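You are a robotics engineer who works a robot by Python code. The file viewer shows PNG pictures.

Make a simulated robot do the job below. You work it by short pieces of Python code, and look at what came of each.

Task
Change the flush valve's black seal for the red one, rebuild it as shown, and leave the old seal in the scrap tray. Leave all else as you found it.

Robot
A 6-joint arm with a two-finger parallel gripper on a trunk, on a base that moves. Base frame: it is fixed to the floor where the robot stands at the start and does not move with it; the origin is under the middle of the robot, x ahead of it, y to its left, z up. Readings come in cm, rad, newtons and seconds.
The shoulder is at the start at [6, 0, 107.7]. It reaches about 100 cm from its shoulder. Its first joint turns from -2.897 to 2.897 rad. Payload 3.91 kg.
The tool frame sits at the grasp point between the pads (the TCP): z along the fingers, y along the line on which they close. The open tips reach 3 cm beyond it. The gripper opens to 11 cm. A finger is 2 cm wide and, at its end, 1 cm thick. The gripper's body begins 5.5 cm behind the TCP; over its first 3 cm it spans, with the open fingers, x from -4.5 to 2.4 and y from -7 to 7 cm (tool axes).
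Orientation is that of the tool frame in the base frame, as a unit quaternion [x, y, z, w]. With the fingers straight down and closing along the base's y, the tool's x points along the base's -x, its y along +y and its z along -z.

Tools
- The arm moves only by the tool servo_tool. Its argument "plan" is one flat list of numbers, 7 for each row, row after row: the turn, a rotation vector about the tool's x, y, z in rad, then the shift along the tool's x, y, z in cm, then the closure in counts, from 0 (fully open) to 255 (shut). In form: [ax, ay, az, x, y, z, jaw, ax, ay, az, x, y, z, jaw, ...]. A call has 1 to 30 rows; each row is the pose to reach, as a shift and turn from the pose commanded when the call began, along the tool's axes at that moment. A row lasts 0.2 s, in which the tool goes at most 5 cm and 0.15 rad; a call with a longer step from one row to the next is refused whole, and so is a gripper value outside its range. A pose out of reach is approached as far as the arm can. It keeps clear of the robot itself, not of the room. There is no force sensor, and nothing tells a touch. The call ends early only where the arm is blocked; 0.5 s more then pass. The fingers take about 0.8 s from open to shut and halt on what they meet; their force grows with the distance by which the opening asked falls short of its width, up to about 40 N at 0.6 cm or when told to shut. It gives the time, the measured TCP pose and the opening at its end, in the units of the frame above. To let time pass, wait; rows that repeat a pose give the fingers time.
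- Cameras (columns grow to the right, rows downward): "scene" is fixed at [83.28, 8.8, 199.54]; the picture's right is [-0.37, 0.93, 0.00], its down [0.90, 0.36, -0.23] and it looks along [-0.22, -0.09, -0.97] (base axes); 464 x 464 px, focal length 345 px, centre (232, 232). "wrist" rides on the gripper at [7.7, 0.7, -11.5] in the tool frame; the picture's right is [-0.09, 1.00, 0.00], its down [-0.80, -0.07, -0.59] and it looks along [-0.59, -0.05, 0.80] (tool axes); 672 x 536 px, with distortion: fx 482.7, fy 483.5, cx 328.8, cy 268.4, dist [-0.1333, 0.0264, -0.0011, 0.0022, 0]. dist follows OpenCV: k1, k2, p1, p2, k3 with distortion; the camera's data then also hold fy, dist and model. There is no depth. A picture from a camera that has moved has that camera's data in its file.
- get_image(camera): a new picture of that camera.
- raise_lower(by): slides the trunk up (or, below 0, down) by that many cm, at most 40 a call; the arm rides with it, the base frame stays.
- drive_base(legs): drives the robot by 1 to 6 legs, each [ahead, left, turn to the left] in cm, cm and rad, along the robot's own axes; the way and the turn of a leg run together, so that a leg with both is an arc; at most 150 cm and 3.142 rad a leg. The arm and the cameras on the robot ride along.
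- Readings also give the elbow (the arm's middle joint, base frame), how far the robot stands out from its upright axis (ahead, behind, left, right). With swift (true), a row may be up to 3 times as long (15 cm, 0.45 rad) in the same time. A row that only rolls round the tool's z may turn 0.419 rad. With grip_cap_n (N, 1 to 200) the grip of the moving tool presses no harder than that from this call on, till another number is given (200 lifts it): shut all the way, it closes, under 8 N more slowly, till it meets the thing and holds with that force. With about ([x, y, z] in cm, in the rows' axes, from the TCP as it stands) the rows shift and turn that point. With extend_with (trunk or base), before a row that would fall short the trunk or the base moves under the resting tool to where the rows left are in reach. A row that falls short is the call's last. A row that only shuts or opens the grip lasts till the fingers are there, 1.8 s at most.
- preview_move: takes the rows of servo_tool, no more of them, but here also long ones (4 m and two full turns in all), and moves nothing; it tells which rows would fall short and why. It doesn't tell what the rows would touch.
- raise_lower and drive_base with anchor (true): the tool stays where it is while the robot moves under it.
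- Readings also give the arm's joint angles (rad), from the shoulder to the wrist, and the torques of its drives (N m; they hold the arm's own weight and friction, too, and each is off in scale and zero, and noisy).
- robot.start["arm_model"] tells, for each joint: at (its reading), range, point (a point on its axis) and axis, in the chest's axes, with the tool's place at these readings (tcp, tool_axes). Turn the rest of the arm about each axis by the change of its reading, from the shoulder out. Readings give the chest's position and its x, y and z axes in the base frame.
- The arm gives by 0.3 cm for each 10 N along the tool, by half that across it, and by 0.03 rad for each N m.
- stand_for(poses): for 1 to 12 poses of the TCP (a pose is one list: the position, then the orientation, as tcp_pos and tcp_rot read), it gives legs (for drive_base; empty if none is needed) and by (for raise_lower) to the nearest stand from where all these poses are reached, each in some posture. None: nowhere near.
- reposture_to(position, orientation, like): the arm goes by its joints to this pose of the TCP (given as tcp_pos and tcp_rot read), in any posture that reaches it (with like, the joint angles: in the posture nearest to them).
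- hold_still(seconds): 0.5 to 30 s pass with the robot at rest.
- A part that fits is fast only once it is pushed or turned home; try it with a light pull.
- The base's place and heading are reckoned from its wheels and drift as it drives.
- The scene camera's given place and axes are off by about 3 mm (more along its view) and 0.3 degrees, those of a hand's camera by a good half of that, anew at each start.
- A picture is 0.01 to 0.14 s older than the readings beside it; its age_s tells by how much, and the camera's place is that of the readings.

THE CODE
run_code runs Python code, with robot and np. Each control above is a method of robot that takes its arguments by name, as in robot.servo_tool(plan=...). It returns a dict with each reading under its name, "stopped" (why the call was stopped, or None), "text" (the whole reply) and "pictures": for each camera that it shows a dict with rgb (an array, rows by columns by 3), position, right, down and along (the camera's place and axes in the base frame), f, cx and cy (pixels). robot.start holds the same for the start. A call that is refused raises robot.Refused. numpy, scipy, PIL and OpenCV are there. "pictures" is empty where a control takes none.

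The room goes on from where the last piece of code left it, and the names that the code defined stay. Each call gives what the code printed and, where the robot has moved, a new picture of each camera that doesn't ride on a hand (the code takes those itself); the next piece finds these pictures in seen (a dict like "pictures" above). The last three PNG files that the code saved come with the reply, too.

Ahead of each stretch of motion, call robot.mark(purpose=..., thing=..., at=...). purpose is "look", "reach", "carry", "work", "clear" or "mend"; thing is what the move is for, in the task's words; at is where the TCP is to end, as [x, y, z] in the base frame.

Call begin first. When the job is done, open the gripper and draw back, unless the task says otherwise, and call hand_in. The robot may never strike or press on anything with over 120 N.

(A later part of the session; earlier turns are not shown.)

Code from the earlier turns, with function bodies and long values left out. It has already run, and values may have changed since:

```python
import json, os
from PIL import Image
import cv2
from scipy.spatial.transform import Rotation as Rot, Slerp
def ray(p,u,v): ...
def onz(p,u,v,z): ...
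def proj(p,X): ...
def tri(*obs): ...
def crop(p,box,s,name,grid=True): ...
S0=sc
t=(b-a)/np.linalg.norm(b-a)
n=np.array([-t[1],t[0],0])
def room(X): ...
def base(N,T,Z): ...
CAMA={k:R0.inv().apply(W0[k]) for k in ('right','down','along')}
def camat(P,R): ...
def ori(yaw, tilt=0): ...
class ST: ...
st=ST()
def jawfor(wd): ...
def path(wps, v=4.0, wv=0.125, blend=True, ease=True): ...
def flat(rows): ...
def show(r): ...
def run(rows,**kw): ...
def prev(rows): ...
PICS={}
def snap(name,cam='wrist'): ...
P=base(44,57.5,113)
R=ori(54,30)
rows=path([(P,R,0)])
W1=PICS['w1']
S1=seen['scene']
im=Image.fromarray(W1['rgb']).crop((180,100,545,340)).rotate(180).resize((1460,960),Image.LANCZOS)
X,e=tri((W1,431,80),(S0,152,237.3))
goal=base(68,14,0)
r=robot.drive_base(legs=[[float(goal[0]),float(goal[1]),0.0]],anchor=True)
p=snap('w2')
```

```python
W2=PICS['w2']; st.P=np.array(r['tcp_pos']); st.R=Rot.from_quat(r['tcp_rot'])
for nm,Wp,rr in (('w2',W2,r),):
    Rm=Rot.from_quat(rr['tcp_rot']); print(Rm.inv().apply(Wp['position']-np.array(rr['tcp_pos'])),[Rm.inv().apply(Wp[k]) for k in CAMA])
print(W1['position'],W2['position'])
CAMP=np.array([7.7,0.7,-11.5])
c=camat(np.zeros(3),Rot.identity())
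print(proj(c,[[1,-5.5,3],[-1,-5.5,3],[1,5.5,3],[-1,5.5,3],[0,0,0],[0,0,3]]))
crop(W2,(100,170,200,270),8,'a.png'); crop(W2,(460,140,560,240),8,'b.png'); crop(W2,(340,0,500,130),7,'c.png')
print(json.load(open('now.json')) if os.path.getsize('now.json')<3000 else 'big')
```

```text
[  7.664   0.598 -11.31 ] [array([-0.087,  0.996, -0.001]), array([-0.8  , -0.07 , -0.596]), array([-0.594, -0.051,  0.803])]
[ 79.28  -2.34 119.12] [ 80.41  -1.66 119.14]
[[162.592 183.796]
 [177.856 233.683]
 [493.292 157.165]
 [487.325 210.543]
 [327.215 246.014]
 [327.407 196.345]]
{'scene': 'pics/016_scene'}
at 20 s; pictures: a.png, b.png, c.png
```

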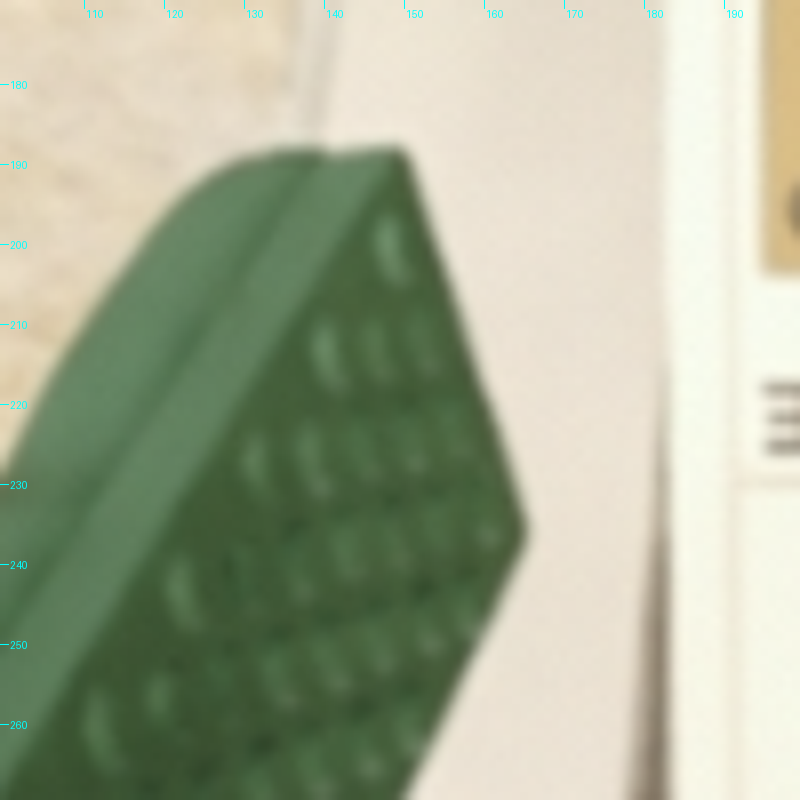

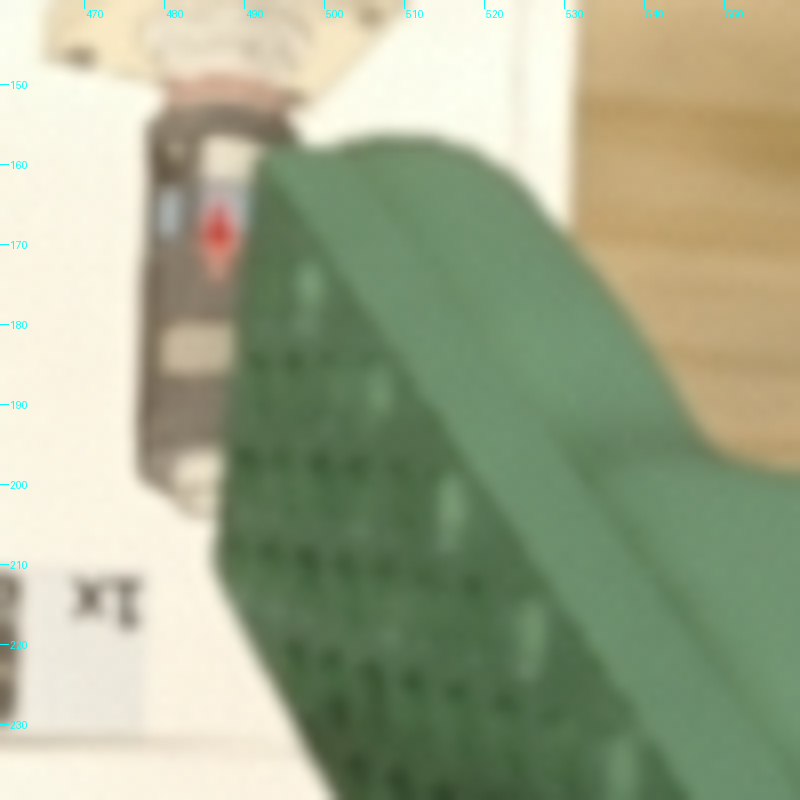

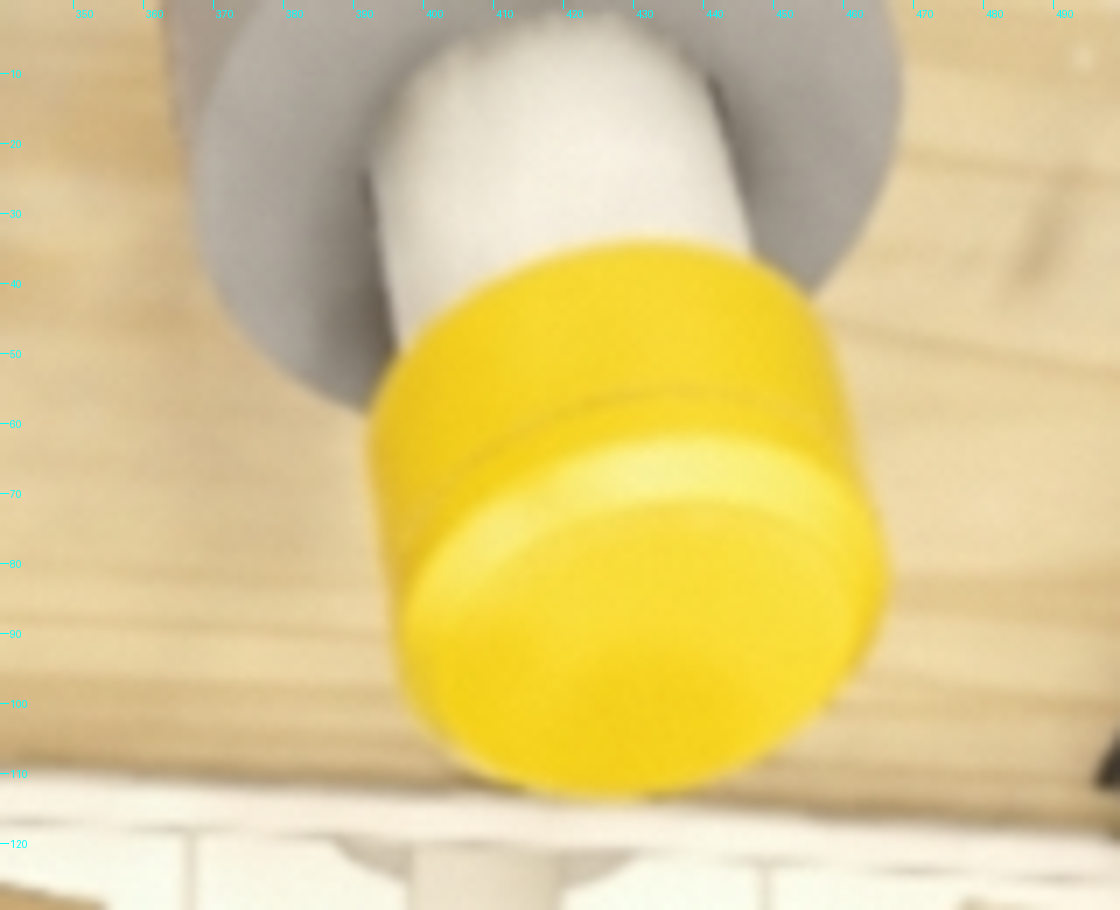

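```python
X,e=tri((W1,430,86),(S0,151.8,237.0)); print('cap top',room(X),e)
capz=X[2]; C=onz(W2,430,92.5,capz); print('new frame',C,room(C))
YN=44.0
P=np.array([C[0],C[1],108.0]); R=ori(YN)
rows=path([(P,R,jawfor(7.0))],v=3,wv=0.1); prev(rows)
robot.mark(purpose='reach',thing='yellow cap',at=P.tolist())
r=run(rows)
p=snap('w3')
```

```text
cap top [37.254 64.681 99.6  ] [0.01, 0.01]
new frame [ 72.59  -21.602  99.6  ] [38.146 65.428 99.6  ]
8 rows: every row is in reach
t 22.6 tcp [72.78, -21.52, 108.09] room [ 38.341  65.498 108.09 ] w 7.02 stopped None | err [0.19  0.082 0.09 ] [-0.192  0.17  -0.206]
  q [1.36, 0.731, 0.0, 1.108, -0.005, 1.299, 1.035] tq [-1.05, -25.75, -0.43, -7.48, -0.94, -0.1, -0.11]
at 23 s; pictures: scene, w3.png
```

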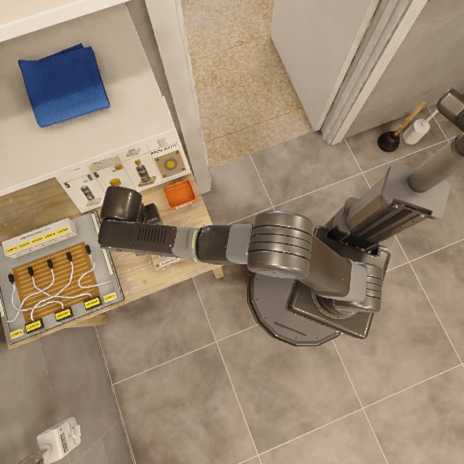

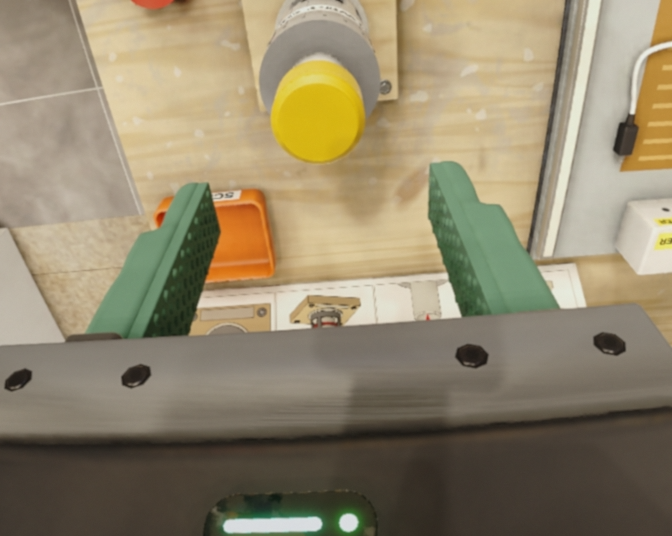

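```python
W3=PICS['w3']
print(proj(c,[[1,-3.5,3],[-1,-3.5,3],[1,3.5,3],[-1,3.5,3]]))
a=crop(W3,(170,170,240,250),8,'a.png'); b=crop(W3,(410,150,480,230),8,'b.png')
m=Image.new('RGB',(1120,640)); m.paste(a,(0,0)); m.paste(b,(560,0)); m.save('a.png')
crop(W3,(230,0,410,170),6,'b.png')
crop(W3,(100,0,620,300),2.5,'c.png')
```

```text
[[219.877 178.306]
 [231.746 229.308]
 [432.269 161.167]
 [430.277 214.45 ]]
at 23 s; pictures: a.png, b.png, c.png
```

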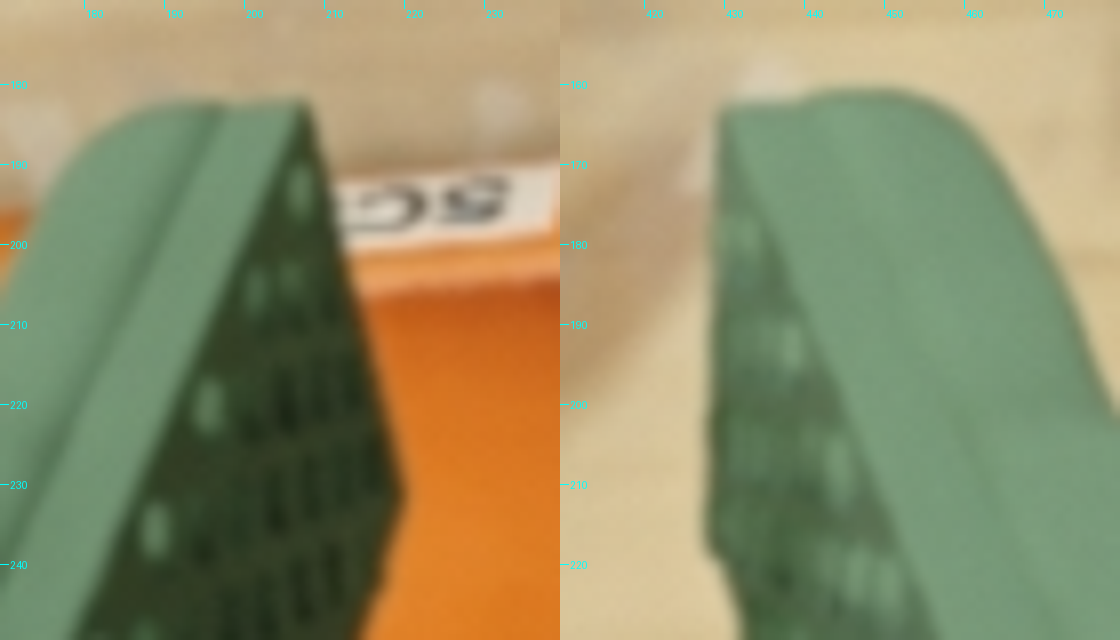

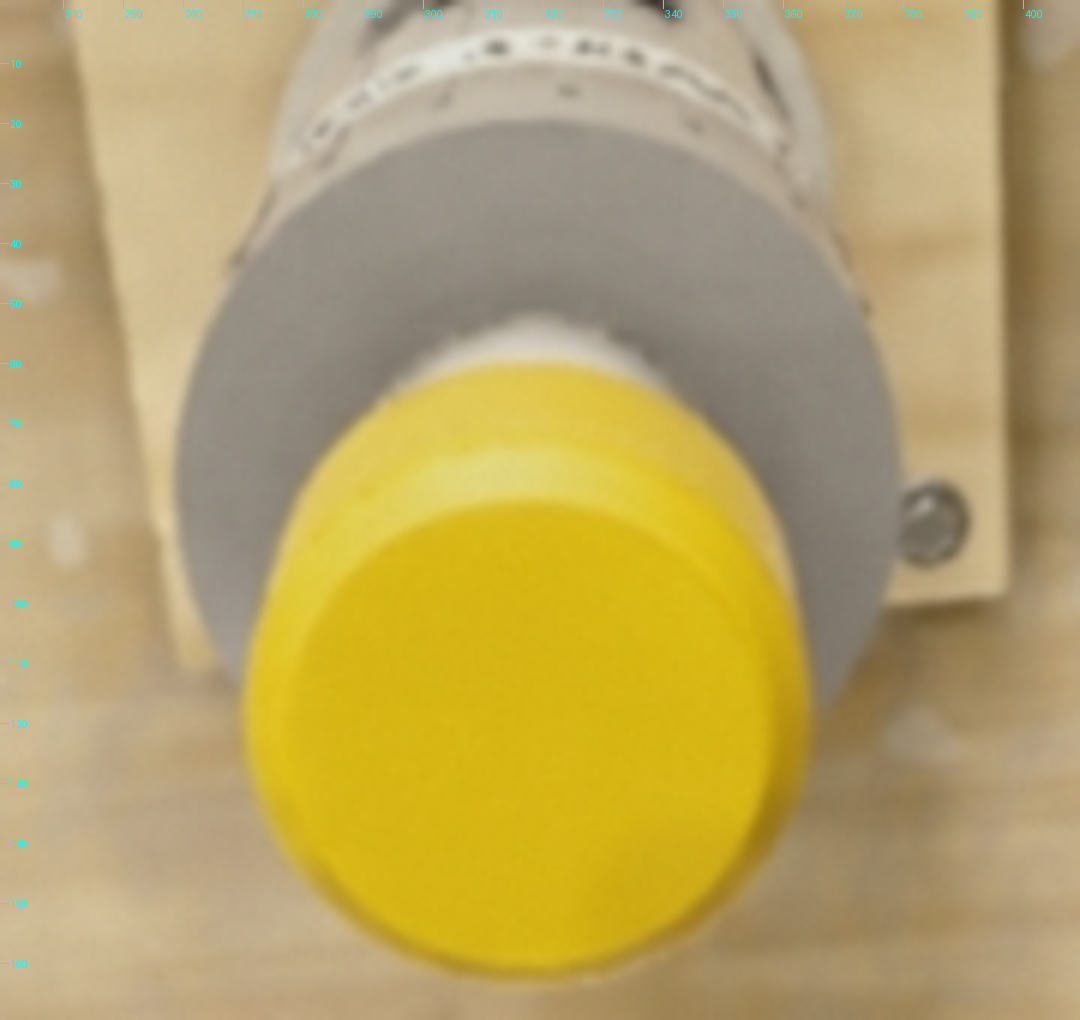

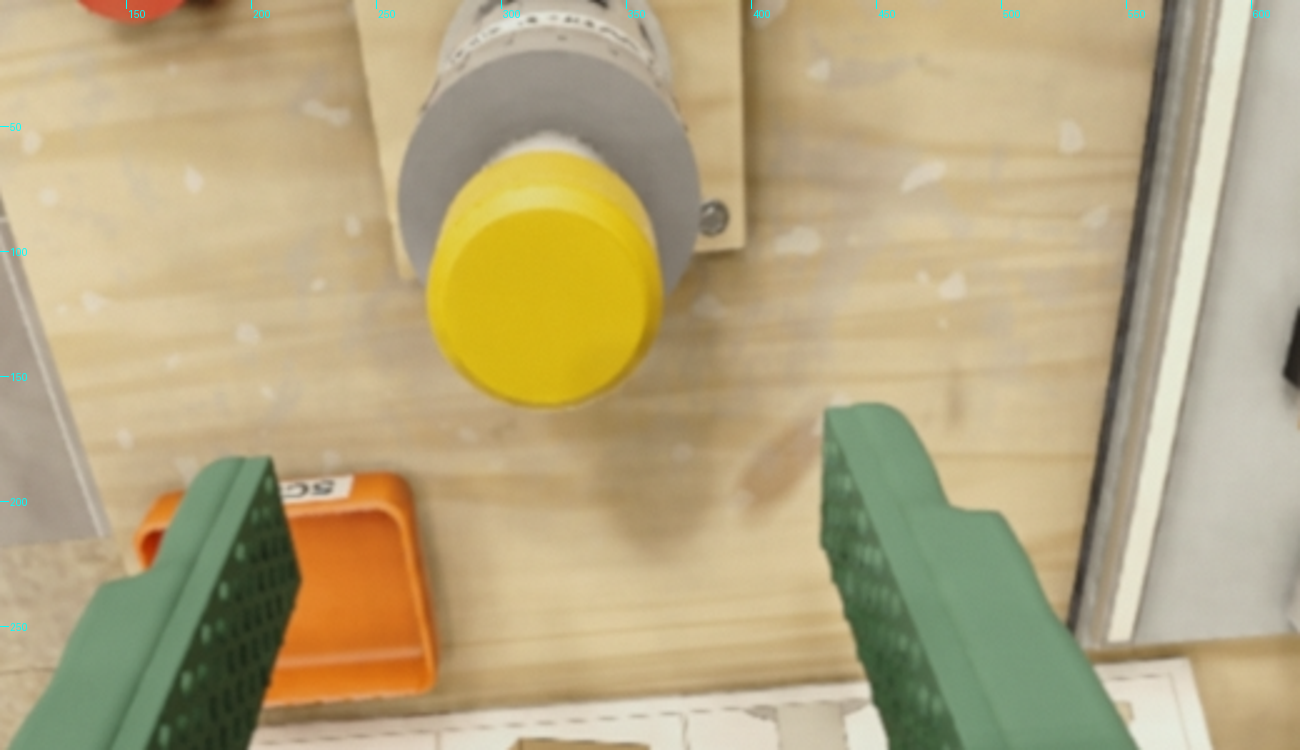

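```python
from scipy.optimize import least_squares
obs=[(10.99,[(150,187.7),(165.5,236),(492,158),(486.3,210.5)]),(7.02,[(207.7,181.8),(220,231),(429.5,162.3),(427.7,216)])]
def fres(x):
    cc=dict(c); dR=Rot.from_rotvec(x[3:6]); cc['position']=CAMP+x[:3]
    for k in CAMA: cc[k]=dR.apply(CAMA[k])
    res=[]
    for wd,px in obs:
        h=wd/2+x[6]; a=1+x[7]; z=3+x[8]
        res+=list(((proj(cc,[[a,-h,z],[-a,-h,z],[a,h,z],[-a,h,z]])-np.array(px))/0.7).ravel())
    return np.r_[res,x[:3]/0.17,x[3:6]/0.003,x[6]/0.2,x[7]/0.1,x[8]/0.05]
f=least_squares(fres,np.zeros(9)); print(f.x,f.fun.round(1)); DC=f.x.copy()
def fixcam(p,rr=None):
    # apply mount correction to a wrist picture
    A=np.stack([p['right'],p['down'],p['along']],1); B=np.stack([CAMA['right'],CAMA['down'],CAMA['along']],1)
    Rt=Rot.from_matrix(A@np.linalg.inv(B)); q=dict(p); dR=Rot.from_rotvec(DC[3:6])
    q['position']=p['position']+Rt.apply(DC[:3])
    for k in CAMA: q[k]=Rt.apply(dR.apply(CAMA[k]))
    q['tcp']=p['position']-Rt.apply(CAMP); q['Rt']=Rt
    return q
F2,F3=fixcam(W2),fixcam(W3); print(F2['tcp'],F3['tcp'],st.P)
def circfit(views,x0,fixz=None,fixr=None):
    def res(x):
        z=x[2] if fixz is None else fixz; rr=x[3] if fixr is None else fixr
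        out=[np.linalg.norm(onz(p,u,v,z)[:2]-x[:2])-rr for p,px in views for u,v in px]
        return np.r_[out,1e-4*(x[2:]-x0[2:])]
    f=least_squares(res,np.array(x0,float)); x=f.x.copy()
    if fixz is not None: x[2]=fixz
    if fixr is not None: x[3]=fixr
    return x,float(np.sqrt(np.mean(f.fun**2)))
def cp(box,s,pts): return [(box[0]+x/s-.5,box[1]+y/s-.5) for x,y in pts]
cap3=cp((230,0),6,[(530,500),(290,715),(772,730),(530,967),(360,568),(700,565),(700,905),(360,895)])
cap2=cp((340,0),7,[(690,502),(858,610),(413,680),(610,797),(520,548),(800,530),(780,745)])
print('cap flat',circfit([(F3,cap3),(F2,cap2)],[72.6,-21.6,99.5,1.6]))
h3=cp((230,0),6,[(530,120),(177,480),(901,490),(280,215),(800,235),(240,700),(825,705),(210,320),(866,340)])
h2=cp((340,0),7,[(197,175),(230,310),(360,412),(902,90),(870,220),(815,292),(250,25)])
print('housing top',circfit([(F3,h3),(F2,h2)],[72.6,-21.6,93.5,3.1]))
co3=cp((230,0),6,[(244,715),(812,730),(530,445),(300,870),(760,870),(530,980)])
print('cap outer',circfit([(F3,co3)],[72.6,-21.6,99.2,1.9],fixz=99.2))
for nm,a,b in [('tray',(F2,288,103.5),(F3,273,277)),('card BL',(F2,531,122),(F3,575,264)),('spot',(F2,490,33),(F3,412,186))]:
    X,e=tri(a,b); print(nm,X,room(X),e)
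```

```text
[-0.117  0.222  0.272 -0.002  0.     0.002  0.098 -0.033 -0.024] [ 0.  -0.7  0.5 -0.  -0.6  0.6 -0.5  0.7 -0.4 -0.5 -0.   0.6  0.5  0.6  0.7 -1.3 -0.7  1.3  1.6 -0.7  0.1  0.8  0.5 -0.3 -0.5]
[ 72.727 -11.403 112.969] [ 72.654 -21.628 107.999] [ 72.59  -21.602 108.   ]
cap flat (array([ 73.205, -20.928, 100.538,   1.61 ]), 0.07507668586458137)
housing top (array([ 73.246, -20.864,  94.954,   3.002]), 0.03237093636892629)
cap outer (array([ 72.987, -21.121,  99.2  ,   1.991]), 0.019035546564300357)
tray [ 53.303 -30.76   82.214] [17.816 58.907 82.214] [0.17, 0.17]
card BL [ 72.203 -55.842  79.166] [14.432 90.129 79.166] [0.11, 0.11]
spot [ 73.278 -29.552  90.757] [33.207 71.696 90.757] [2.32, 2.32]
at 23 s; pictures: none, as the robot has not moved
```

```python
P=np.array([73.2,-20.92,101.2])
robot.mark(purpose='reach',thing='yellow cap',at=P.tolist())
r=run(path([(P,None,jawfor(5.8))],v=2.5))
W4=snap('w4'); F4=fixcam(W4); print(F4['tcp'])
crop(W4,(220,60,430,290),5,'a.png')
```

```text
t 25.0 tcp [73.37, -20.88, 101.4] room [ 39.209  65.435 101.4  ] w 5.78 stopped None | err [0.17 0.04 0.2 ] [-0.149  0.063  0.156]
  q [1.347, 0.792, 0.0, 1.208, -0.002, 1.138, 1.042] tq [-1.31, -26.61, -0.54, -7.27, -0.85, -0.1, -0.06]
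[ 73.223 -20.906 101.27 ]
at 25 s; pictures: scene, w4.png, a.png
```

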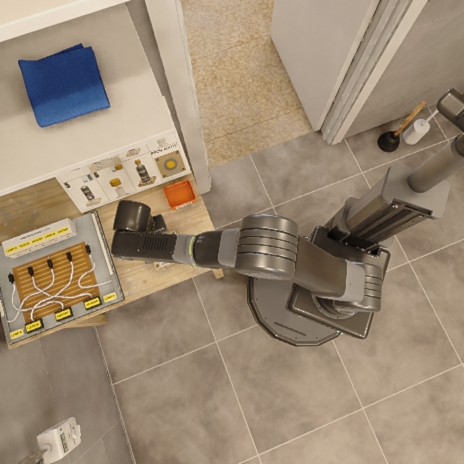

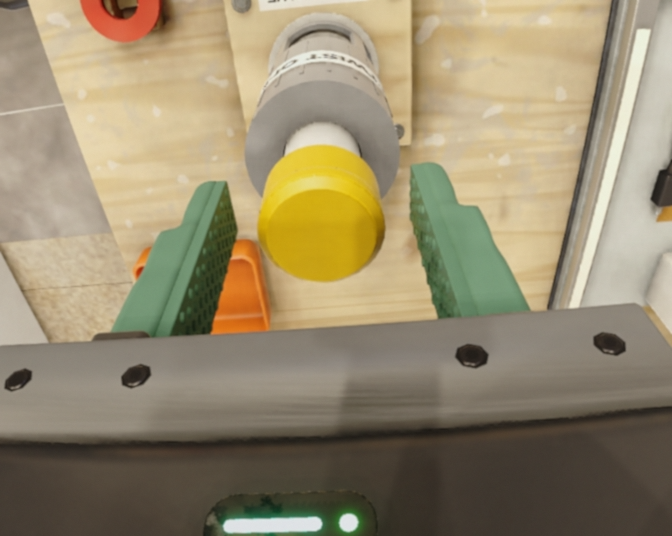

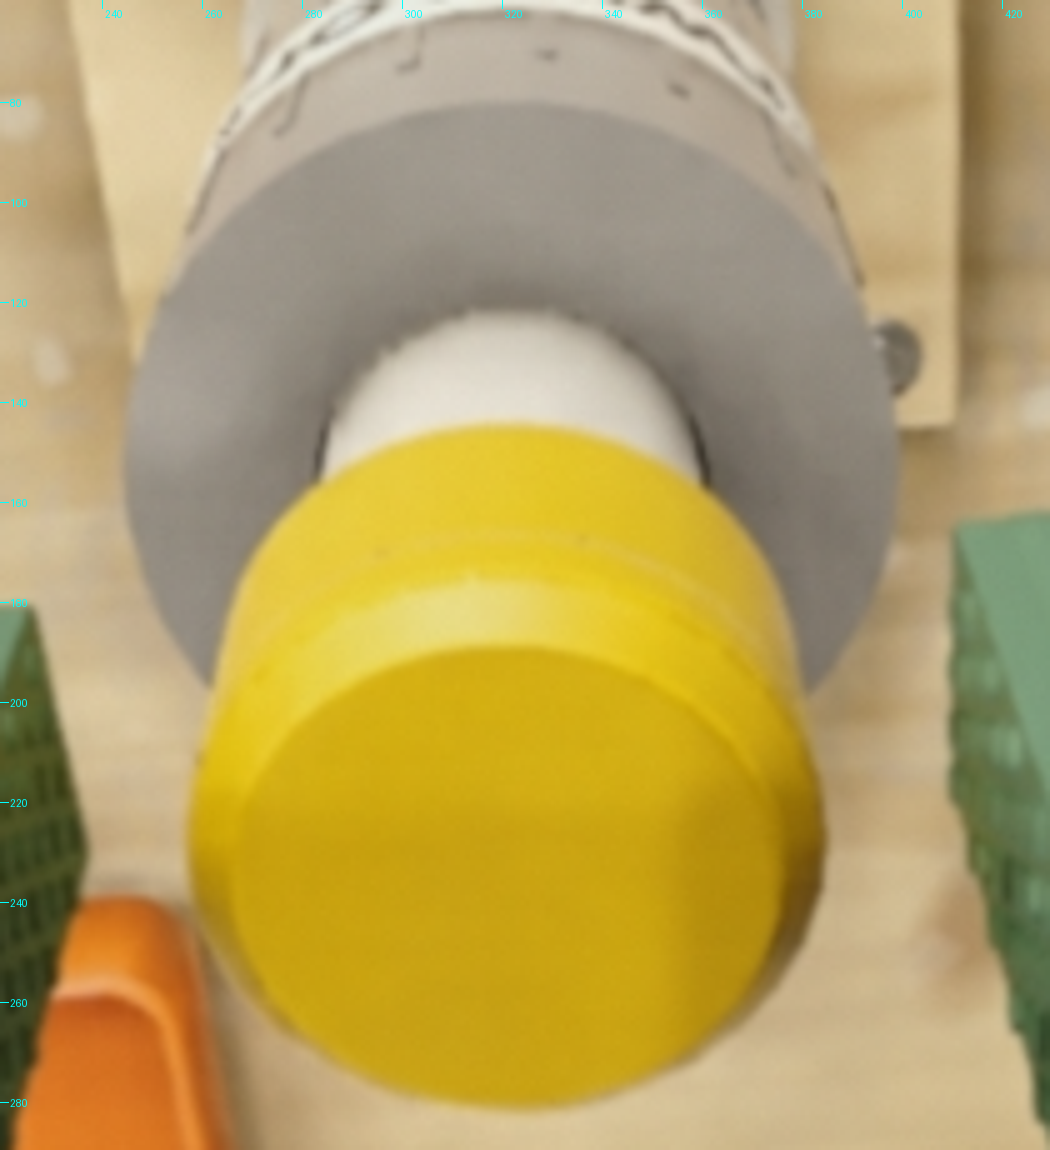

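```python
cap4=cp((220,60),5,[(510,645),(232,860),(783,850),(525,1107),(330,705),(690,700),(690,1050),(350,1062)])
h4=cp((220,60),5,[(515,102),(125,470),(899,470),(250,205),(790,215),(210,688),(810,692),(165,300),(865,305)])
print('cap flat',circfit([(F3,cap3),(F2,cap2),(F4,cap4)],[72.6,-21.6,99.5,1.6]),circfit([(F3,cap3),(F4,cap4)],[72.6,-21.6,99.5,1.6]))
print('housing top',circfit([(F3,h3),(F2,h2),(F4,h4)],[72.6,-21.6,93.5,3.1]),circfit([(F3,h3),(F4,h4)],[72.6,-21.6,93.5,3.1]))
def unwrap(p,cx,cy,rad,z0,z1,a0,a1,s=60):
    a=np.radians(np.linspace(a0,a1,int(np.radians(abs(a1-a0))*rad*s))); z=np.linspace(z1,z0,int((z1-z0)*s))
    A,Z=np.meshgrid(a,z); X=np.stack([cx+rad*np.cos(A),cy+rad*np.sin(A),Z],-1).reshape(-1,3)
    uv=proj(p,X).reshape(A.shape+(2,)).astype(np.float32)
    return cv2.remap(p['rgb'],uv[...,0],uv[...,1],cv2.INTER_CUBIC)
u1=unwrap(F4,73.2,-20.9,3.05,80,95.5,44-85,44+85,55)
u2=unwrap(S0,71.5,-21.7,3.05,79,94.5,44-85,44+85,55)
Image.fromarray(np.hstack([u1,u2[:u1.shape[0]]])).save('a.png')
Image.fromarray(W4['rgb']).crop((60,0,440,120)).rotate(180).resize((1520,480),Image.BICUBIC).save('b.png')
```

```text
cap flat (array([ 73.185, -20.976, 100.511,   1.616]), 0.07005442030139204) (array([ 73.432, -20.84 , 101.01 ,   1.559]), 0.01225583523614462)
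housing top (array([ 73.222, -20.916,  94.911,   3.008]), 0.041515303161620096) (array([ 73.454, -20.758,  95.678,   2.9  ]), 0.02836879099063536)
at 25 s; pictures: a.png, b.png
```

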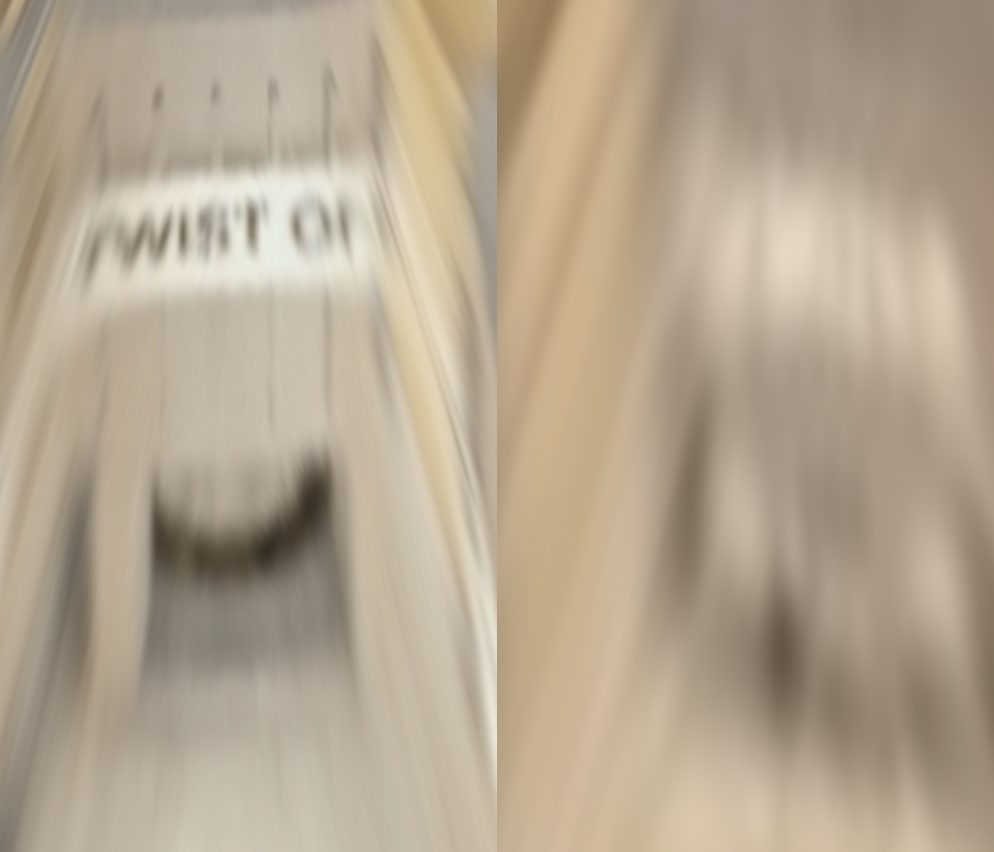

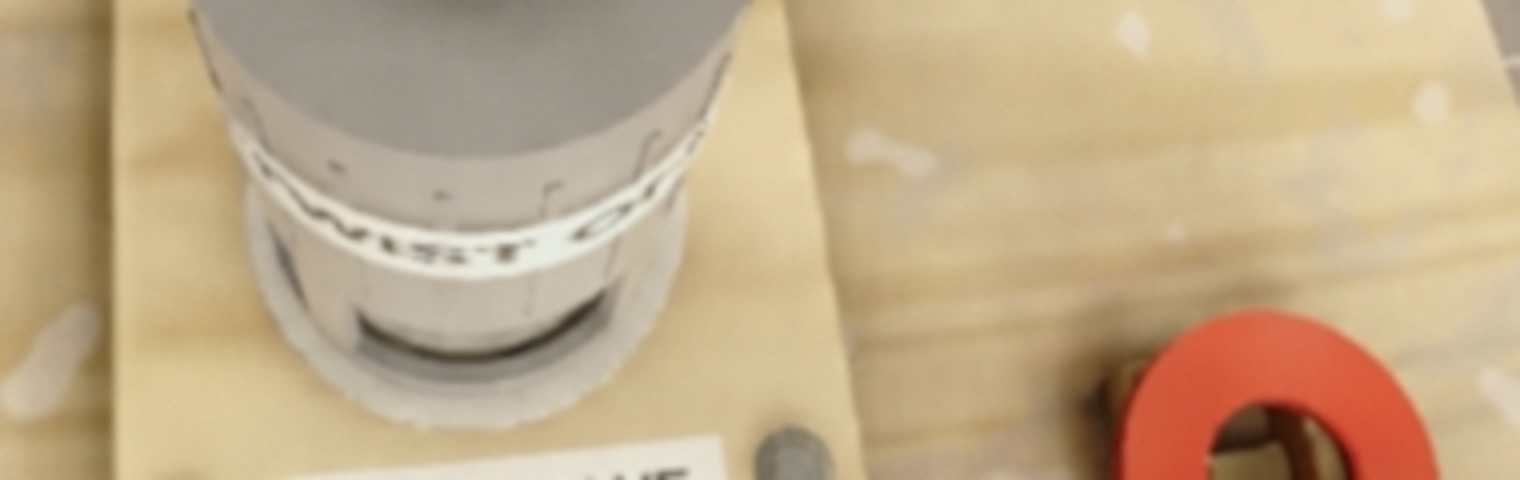

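```python
from scipy.ndimage import map_coordinates, gaussian_filter1d
def edges(p,x,angs,win=3.0):
    # sub-pixel edge points near the projected horizontal circle x=(cx,cy,z,r); angs in deg (base frame)
    img=p['rgb'].astype(float); out=[]
    for a in np.radians(angs):
        d=np.array([np.cos(a),np.sin(a),0]); tg=np.array([-d[1],d[0],0]); X=np.array(x[:3])+x[3]*d
        q,q2=proj(p,[X,X+0.01*tg]); tt=(q2-q)/np.linalg.norm(q2-q); nn=np.array([-tt[1],tt[0]])
        if not(3<q[0]<img.shape[1]-4 and 3<q[1]<img.shape[0]-4): continue
        s=np.arange(-win-2,win+2.01,0.25); pr=0
        for o in (-1.5,-.5,.5,1.5):
            pp=q+s[:,None]*nn+o*tt
            pr=pr+np.stack([map_coordinates(img[...,k],[pp[:,1],pp[:,0]],order=1) for k in range(3)],1)
        g=np.linalg.norm(gaussian_filter1d(pr,2.5,axis=0,order=1),axis=1); g[np.abs(s)>win]=0
        i=g.argmax(); lo,hi=max(i-3,0),i+4; si=(s[lo:hi]*g[lo:hi]**4).sum()/(g[lo:hi]**4).sum()
        out.append(tuple(q+si*nn))
    return out
def refit(views,x,**kw):
    for it in range(2):
        E=[(p,edges(p,circfit([(p,px)],x,fixz=x[2])[0] if px else x,an)) for p,px,an in views]
        x,e=circfit(E,x,**kw)
    return x,e,E
A=np.arange(44-110,44+111,5.)
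xh,e,E=refit([(F3,h3,A),(F4,h4,A)],np.array([73.3,-20.9,95.2,2.95])); print('housing',xh,e)
xc,e,E=refit([(F3,cap3,np.arange(44-70,44+71,5.)),(F4,cap4,np.arange(44-70,44+71,5.))],np.array([73.3,-20.9,100.7,1.6])); print('cap',xc,e)
def frontz(p,u,v,ax,rad):
    o,d=ray(p,u,v); oo=o[:2]-np.array(ax[:2]); a=d[:2]@d[:2]; b=2*oo@d[:2]; cc=oo@oo-rad**2
    s=(-b-np.sqrt(b*b-4*a*cc))/(2*a); return (o+s*d)[2]
for ax,zt in (((73.19,-20.97),100.5),((73.43,-20.84),101.0)):
    xo,_=circfit([(F4,cp((220,60),5,[(188,850),(826,840),(510,578),(300,660),(730,660)]))],[73.3,-20.9,zt-.3,1.85],fixz=zt-.3)
    print(xo,'cap bottom',frontz(F4,321.5,144,ax,xo[3]),frontz(F3,318,59.8,ax,xo[3]))
X,e=tri((F3,384.5,86.5),(F4,397,130.5)); print('screw',X,room(X),e)
X,e=tri((F3,397,98),(F4,410.5,144.5)); print('board corner',X,room(X),e)
X,e=tri((F3,469,70),(F4,493.5,110)); print('paint spot',X,room(X),e)
X,e=tri((F3,528,54),(F4,561,93.5)); print('paint spot',X,room(X),e)
```

```text
housing [ 73.506 -20.741  95.835   2.892] 0.027105510379684804
cap [ 73.451 -20.804 101.101   1.552] 0.019139988557675795
[ 73.105 -21.085 100.2     1.919] cap bottom 98.19323748728571 97.70423486566567
[ 73.357 -20.89  100.7     1.84 ] cap bottom 98.66334414698923 98.5341844480053
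screw [ 73.393 -26.846  82.463] [35.143 69.802 82.463] [0.03, 0.03]
board corner [ 73.398 -27.996  83.008] [34.359 70.644 83.008] [0.0, 0.0]
paint spot [ 78.324 -31.542  80.655] [35.524 76.6   80.655] [0.02, 0.02]
paint spot [ 82.144 -33.996  81.04 ] [36.631 81.003 81.04 ] [0.02, 0.02]
at 25 s; pictures: none, as the robot has not moved
```

```python
def sized(p,px,ang,z,x0):
    x=circfit([(p,px)],x0,fixz=z)[0] if px else np.array(x0,float)
    for it in range(2): x,e=circfit([(p,edges(p,x,ang,2.0))],x,fixz=z)
    return x,e
for nm,z,pp,ang in (('housing',95.2,(h3,h4),A),('cap',100.7,(cap3,cap4),np.arange(44-80,44+81,5.))):
    a,ea=sized(F3,pp[0],ang,z,[73.3,-20.9,z,2]); b,eb=sized(F4,pp[1],ang,z,[73.3,-20.9,z,2])
    k3=a[3]/(F3['position'][2]-z); k4=b[3]/(F4['position'][2]-z)
    zz=(k3*F3['position'][2]-k4*F4['position'][2])/(k3-k4)
    print(nm,a,ea,b,eb,'z',zz,'r',k4*(F4['position'][2]-zz))
a=circfit([(F3,cap3)],[73.3,-20.9,100.7,2],fixz=100.7);b=circfit([(F4,cap4)],[73.3,-20.9,100.7,2],fixz=100.7);print(a,b)
print(F3['position'],F4['position'])
```

```text
housing [ 73.355 -20.84   95.2     2.978] 0.02205602115436503 [ 73.294 -20.904  95.2     2.986] 0.01608036730656004 z 95.36900187346025 r 2.956811314072252
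cap [ 73.313 -20.924 100.7     1.623] 0.015651514448670408 [ 73.232 -20.977 100.7     1.622] 0.012435541790426068 z 100.6782482069888 r 1.6253646922856706
(array([ 73.344, -20.907, 100.7  ,   1.593]), 0.006952599542116993) (array([ 73.269, -20.962, 100.7  ,   1.594]), 0.011308761030991038)
[ 78.808 -17.032 119.198] [ 79.32  -16.282 112.488]
at 25 s; pictures: none, as the robot has not moved
```

```python
AX=np.array([73.27,-20.94]); RV=st.R
def at(xy,z): return np.array([xy[0],xy[1],z])
robot.mark(purpose='reach',thing='yellow cap',at=at(AX,101.6).tolist())
r=run([(at(AX,101.6),RV,jawfor(5.0)),(at(AX,101.6),RV,255)])
W5=snap('w5')
robot.mark(purpose='work',thing='yellow cap',at=at(AX,104.6).tolist())
r=run(path([(at(AX,104.6),None,None)],v=0.7))
W6=snap('w6')
```

```text
t 26.1 tcp [73.46, -20.93, 101.74] room [ 39.24   65.533 101.74 ] w 3.68 stopped None | err [0.19 0.01 0.14] [0.063 0.149 0.05 ]
  q [1.346, 0.787, 0.0, 1.204, -0.002, 1.15, 1.042] tq [-0.93, -26.41, -0.57, -7.83, -0.86, -0.05, -0.12]
t 28.1 tcp [73.4, -20.83, 104.7] room [ 39.265  65.419 104.7  ] w 3.68 stopped None | err [0.13 0.11 0.1 ] [ 0.   -0.    0.05]
  q [1.346, 0.754, 0.0, 1.171, -0.002, 1.215, 1.042] tq [-0.79, -25.47, -0.36, -7.47, -0.85, -0.09, -0.11]
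at 28 s; pictures: scene, w5.png, w6.png
```

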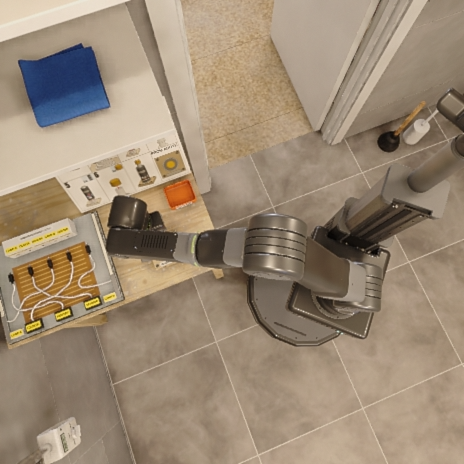

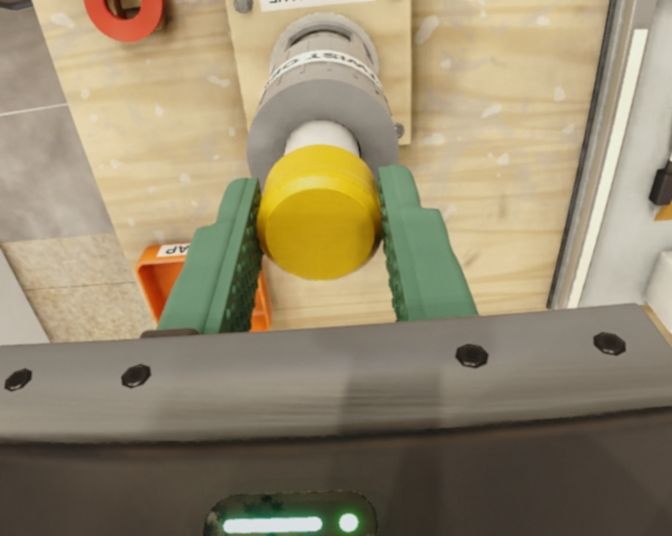

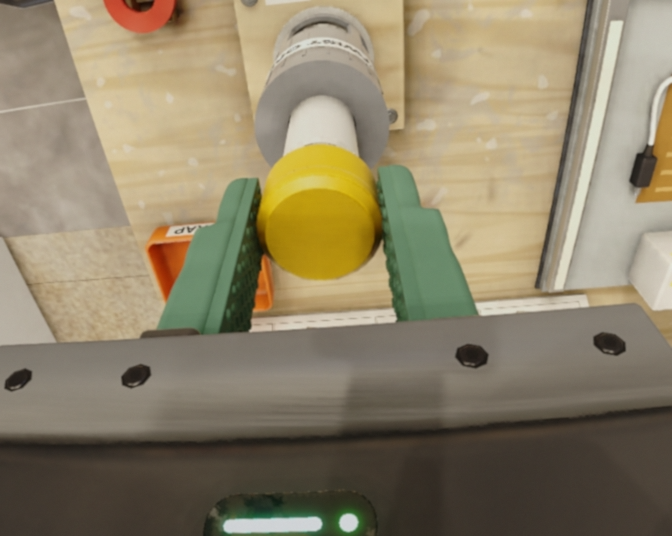

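```python
F5,F6=fixcam(W5),fixcam(W6)
a=crop(W5,(250,0,400,190),4.5,'a.png'); b=crop(W6,(250,0,400,190),4.5,'b.png')
m=Image.new('RGB',(1350,855)); m.paste(a,(0,0)); m.paste(b,(675,0)); m.save('a.png')
u1=unwrap(F5,73.27,-20.94,2.95,79,95.5,44-70,44+70,55);u2=unwrap(F6,73.27,-20.94,2.95,79,95.5,44-70,44+70,55)
Image.fromarray(np.hstack([u1,u2])).save('b.png')
```

```text
at 28 s; pictures: a.png, b.png
```

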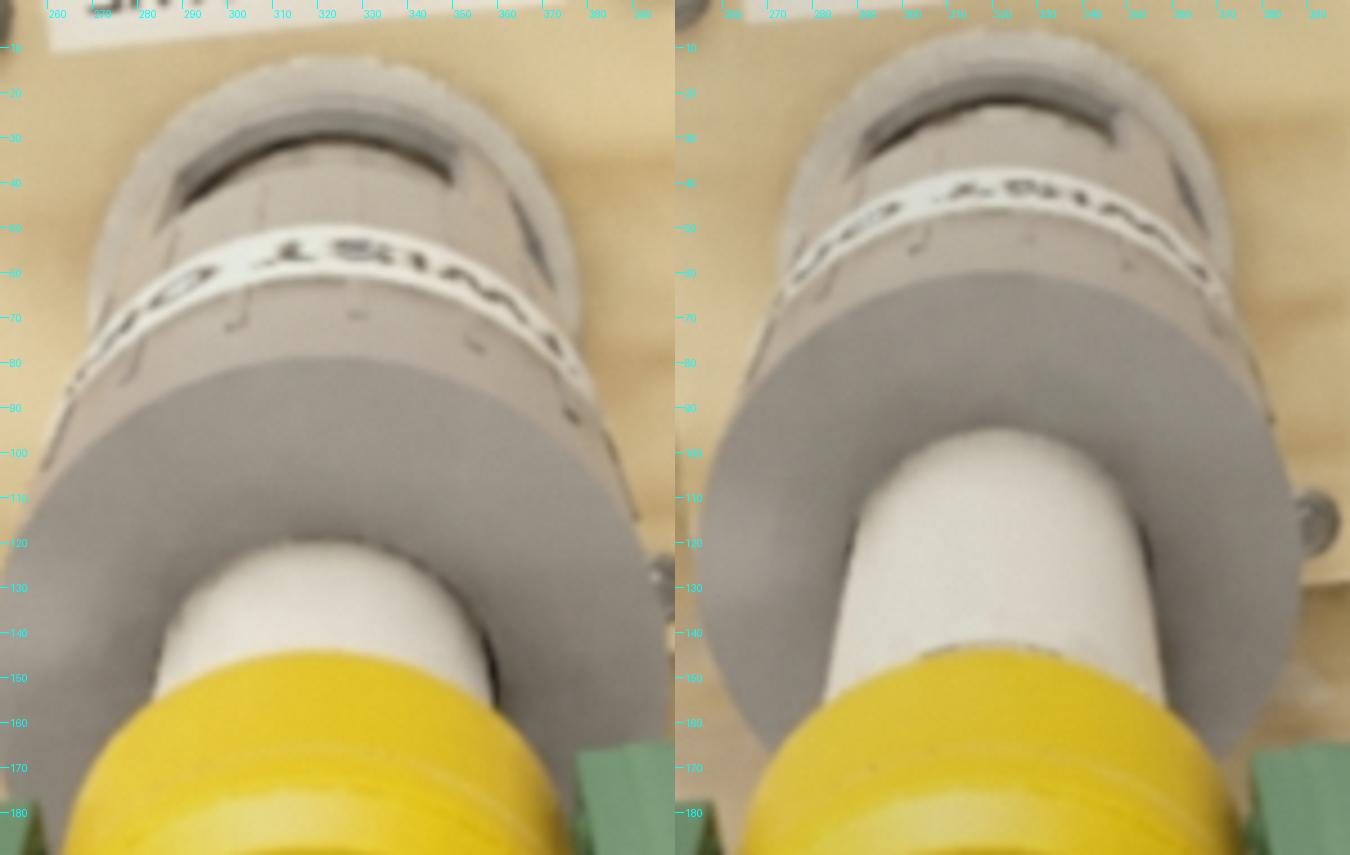

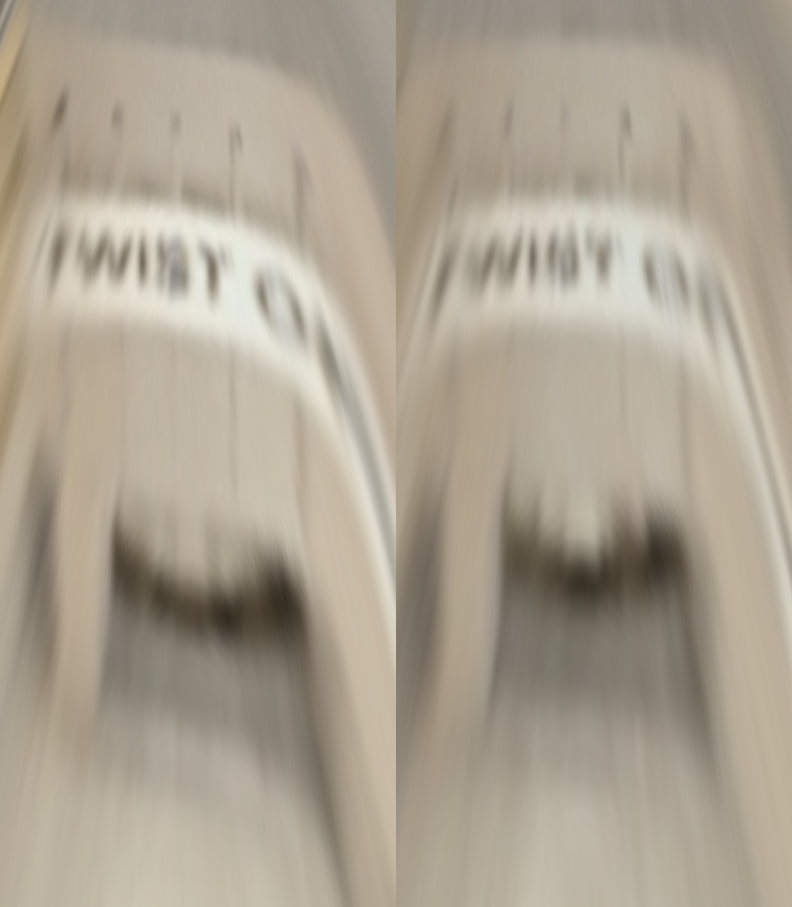

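```python
def path(wps,v=4.0,wv=0.125,sm=2.0):
    Ps=[st.P];Rs=[st.R];Js=[st.jaw];T=[0]
    for wp in wps:
        P,R,J=wp[:3]; vv=wp[3] if len(wp)>3 else v
        P=np.array(P,float); R=Rs[-1] if R is None else R; J=Js[-1] if J is None else J
        d=max(np.linalg.norm(P-Ps[-1])/vv,(Rs[-1].inv()*R).magnitude()/wv,1e-3)
        Ps.append(P);Rs.append(R);Js.append(J);T.append(T[-1]+d)
    T=np.array(T);L=T[-1];Ps=np.array(Ps); sl=Slerp(T,Rot.concatenate(Rs))
    N=int(np.ceil(L+sm)); rows=[]
    for k in range(1,N+1):
        s=np.clip(k*(L+sm)/N-np.linspace(0,sm,21),0,L)
        rows.append((np.array([np.interp(s,T,Ps[:,i]).mean() for i in range(3)]),sl(s).mean(),float(np.interp(s,T,Js).mean())))
    rows[-1]=(Ps[-1],Rs[-1],Js[-1]); return rows
print(room(at(AX,0)))
rows=path([(at(AX,105.6),None,None,2),(base(31.5,55,104.5),None,None),(base(30.5,53.5,98),None,None),(base(30.5,53.5,87.5),None,None)],v=3.5)
prev(rows)
robot.mark(purpose='carry',thing='yellow cap',at=base(30.5,53.5,83).tolist())
r=run(rows)
W7=snap('w7'); F7=fixcam(W7)
```

```text
[39.095 65.411  0.   ]
12 rows: every row is in reach
t 30.9 tcp [58.79, -18.11, 87.46] room [30.473 53.438 87.46 ] w 3.68 stopped None | err [-0.062  0.027 -0.04 ] [ 0.   -0.    0.05]
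  q [1.597, 0.958, 0.0, 1.374, -0.002, 0.808, 0.792] tq [-0.33, -27.04, -0.37, -5.72, -0.73, 0.05, -0.15]
at 31 s; pictures: scene, w7.png
```

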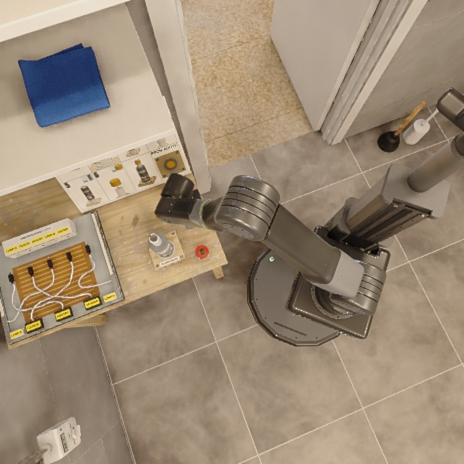

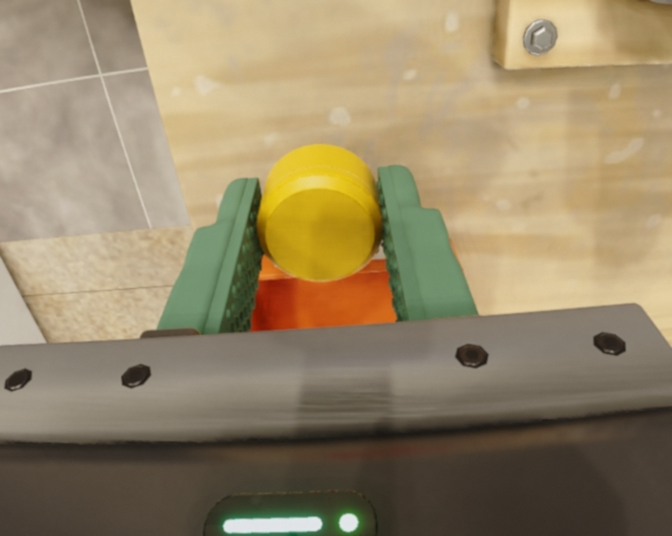

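```python
for a,b in [((136.5,120),(205,85)),((198.7,133.2),(340,117)),((226.8,113.6),(410,74)),((240.4,89.6),(452,20))]:
    X,e=tri((F3,*a),(F7,*b)); print(room(X),e)
def ortho(p,z,n0,n1,t0,t1,s=20):
    N,T=np.meshgrid(np.arange(n0,n1,1/s),np.arange(t1,t0,-1/s),indexing='ij')
    X=N[...,None]*n+T[...,None]*t+np.array([0,0,z]); uv=proj(p,X.reshape(-1,3)).reshape(N.shape+(2,)).astype(np.float32)
    return cv2.remap(p['rgb'],uv[...,0],uv[...,1],cv2.INTER_CUBIC)
def hp(im): 
    g=im[...,2].astype(np.float32); return cv2.GaussianBlur(g,(0,0),2.5)-cv2.GaussianBlur(g,(0,0),12)
for Fa in (F3,F5,F6):
    best=[]
    for z in np.arange(78,81.1,0.1):
        a=hp(ortho(Fa,z,31.5,37,48,59)); b=hp(ortho(F7,z,31.5,37,48,59)); best.append((np.corrcoef(a.ravel(),b.ravel())[0,1],z))
    print(max(best))
X,e=tri((F5,243,3),(F6,250,0)); 
X,e=tri((F7,540,36),(S0,172.5,233)); print('screw vs scene',room(X),e)
xc7,e=circfit([(F7,edges(F7,np.r_[F7['tcp'][:2],F7['tcp'][2]-0.8,1.6],np.arange(44-70,44+71,5.),5))],np.r_[F7['tcp'][:2],F7['tcp'][2]-0.8,1.6],fixz=F7['tcp'][2]-0.8); print(F7['tcp'],xc7,e, 'cap bottom',frontz(F7,321.5,144,xc7,1.9))
Image.fromarray(np.vstack([ortho(F3,79.3,22,50,44,88),ortho(F7,79.3,22,42,44,88)])).save('a.png')
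```

```text
[33.642 49.345 80.59 ] [0.07, 0.07]
[31.841 54.239 80.203] [0.03, 0.03]
[33.259 56.935 80.069] [0.02, 0.02]
[35.105 58.411 80.043] [0.03, 0.03]
(np.float64(0.2028784061464444), np.float64(80.39999999999986))
(np.float64(0.19205927486776528), np.float64(80.09999999999988))
(np.float64(0.19204497554702396), np.float64(80.29999999999987))
screw vs scene [35.045 59.471 86.09 ] [0.57, 0.57]
[ 58.789 -18.099  87.223] [ 58.671 -18.208  86.423   1.65 ] 0.014385016391218723 cap bottom 83.84559269426542
at 31 s; pictures: a.png
```

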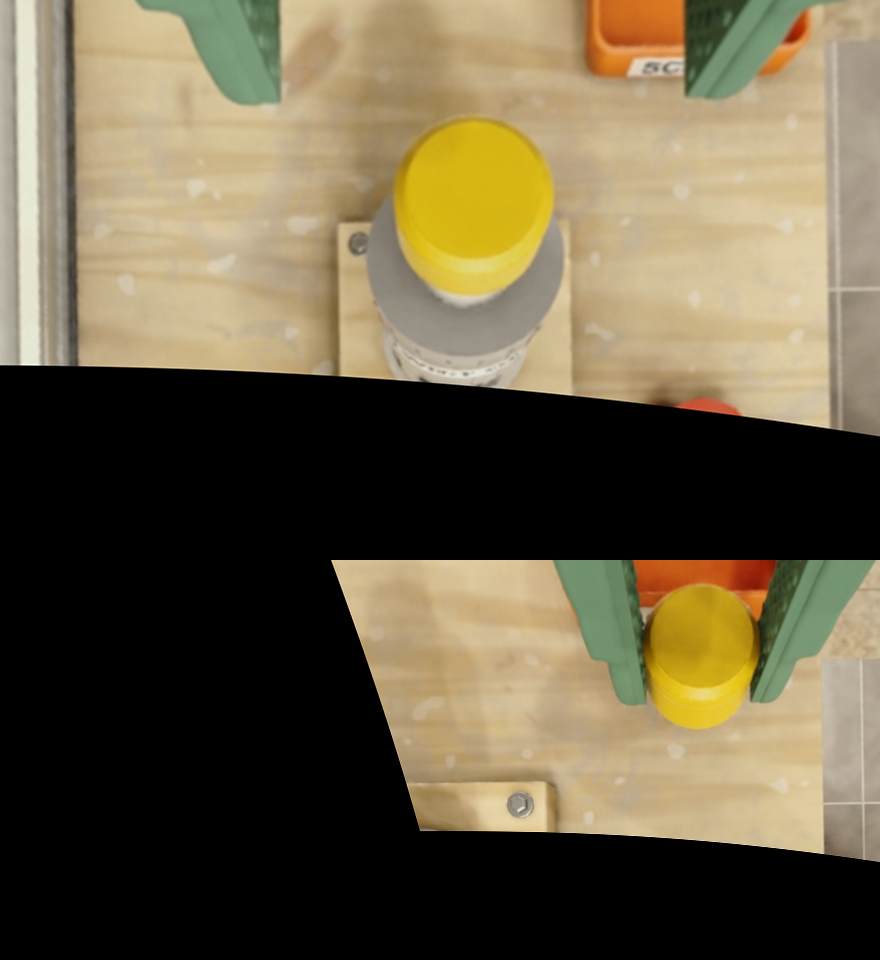

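```python
CAPP=base(30.5,53.5,83.2)
r=run(path([(CAPP,None,None)],v=1.5))
W8=snap('w8')
robot.mark(purpose='clear',thing='yellow cap',at=(CAPP+[0,0,5]).tolist())
r=run([(CAPP,RV,jawfor(5.6))])
W9=snap('w9')
rows=path([(CAPP+[0,0,15],None,jawfor(5.6)),(base(32,55,104.5),None,jawfor(8)),(at(AX,105.3),None,jawfor(8.2)),(at(AX,101),None,None,3),(at(AX,95.7),None,None,2.5)],v=4)
prev(rows)
robot.mark(purpose='reach',thing='grey housing',at=at(AX,95.7).tolist())
r=run(rows)
W10=snap('w10'); F10=fixcam(W10)
```

```text
t 32.2 tcp [59.01, -18.23, 83.31] room [30.552 53.676 83.31 ] w 3.68 stopped None | err [ 0.158 -0.093  0.11 ] [0.063 0.149 0.05 ]
  q [1.593, 1.038, 0.0, 1.363, -0.002, 0.74, 0.794] tq [-1.2, -28.36, -0.62, -4.78, -0.64, -0.09, -0.15]
t 33.0 tcp [59.01, -18.19, 83.36] room [30.579 53.647 83.36 ] w 5.58 stopped None | err [ 0.158 -0.053  0.16 ] [0.106 0.043 0.05 ]
  q [1.593, 1.037, 0.0, 1.363, 0.0, 0.742, 0.794] tq [-0.76, -27.68, -0.23, -5.03, -0.6, 0.0, -0.11]
15 rows: every row is in reach
t 36.3 tcp [73.26, -20.75, 95.71] room [39.218 65.265 95.71 ] w 8.17 stopped None | err [-0.01  0.19  0.01] [-0.023  0.362  0.05 ]
  q [1.346, 0.869, 0.0, 1.25, -0.007, 1.023, 1.045] tq [-1.37, -27.47, -0.23, -6.64, -0.83, -0.12, -0.11]
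at 36 s; pictures: scene, w8.png, w9.png, w10.png
```

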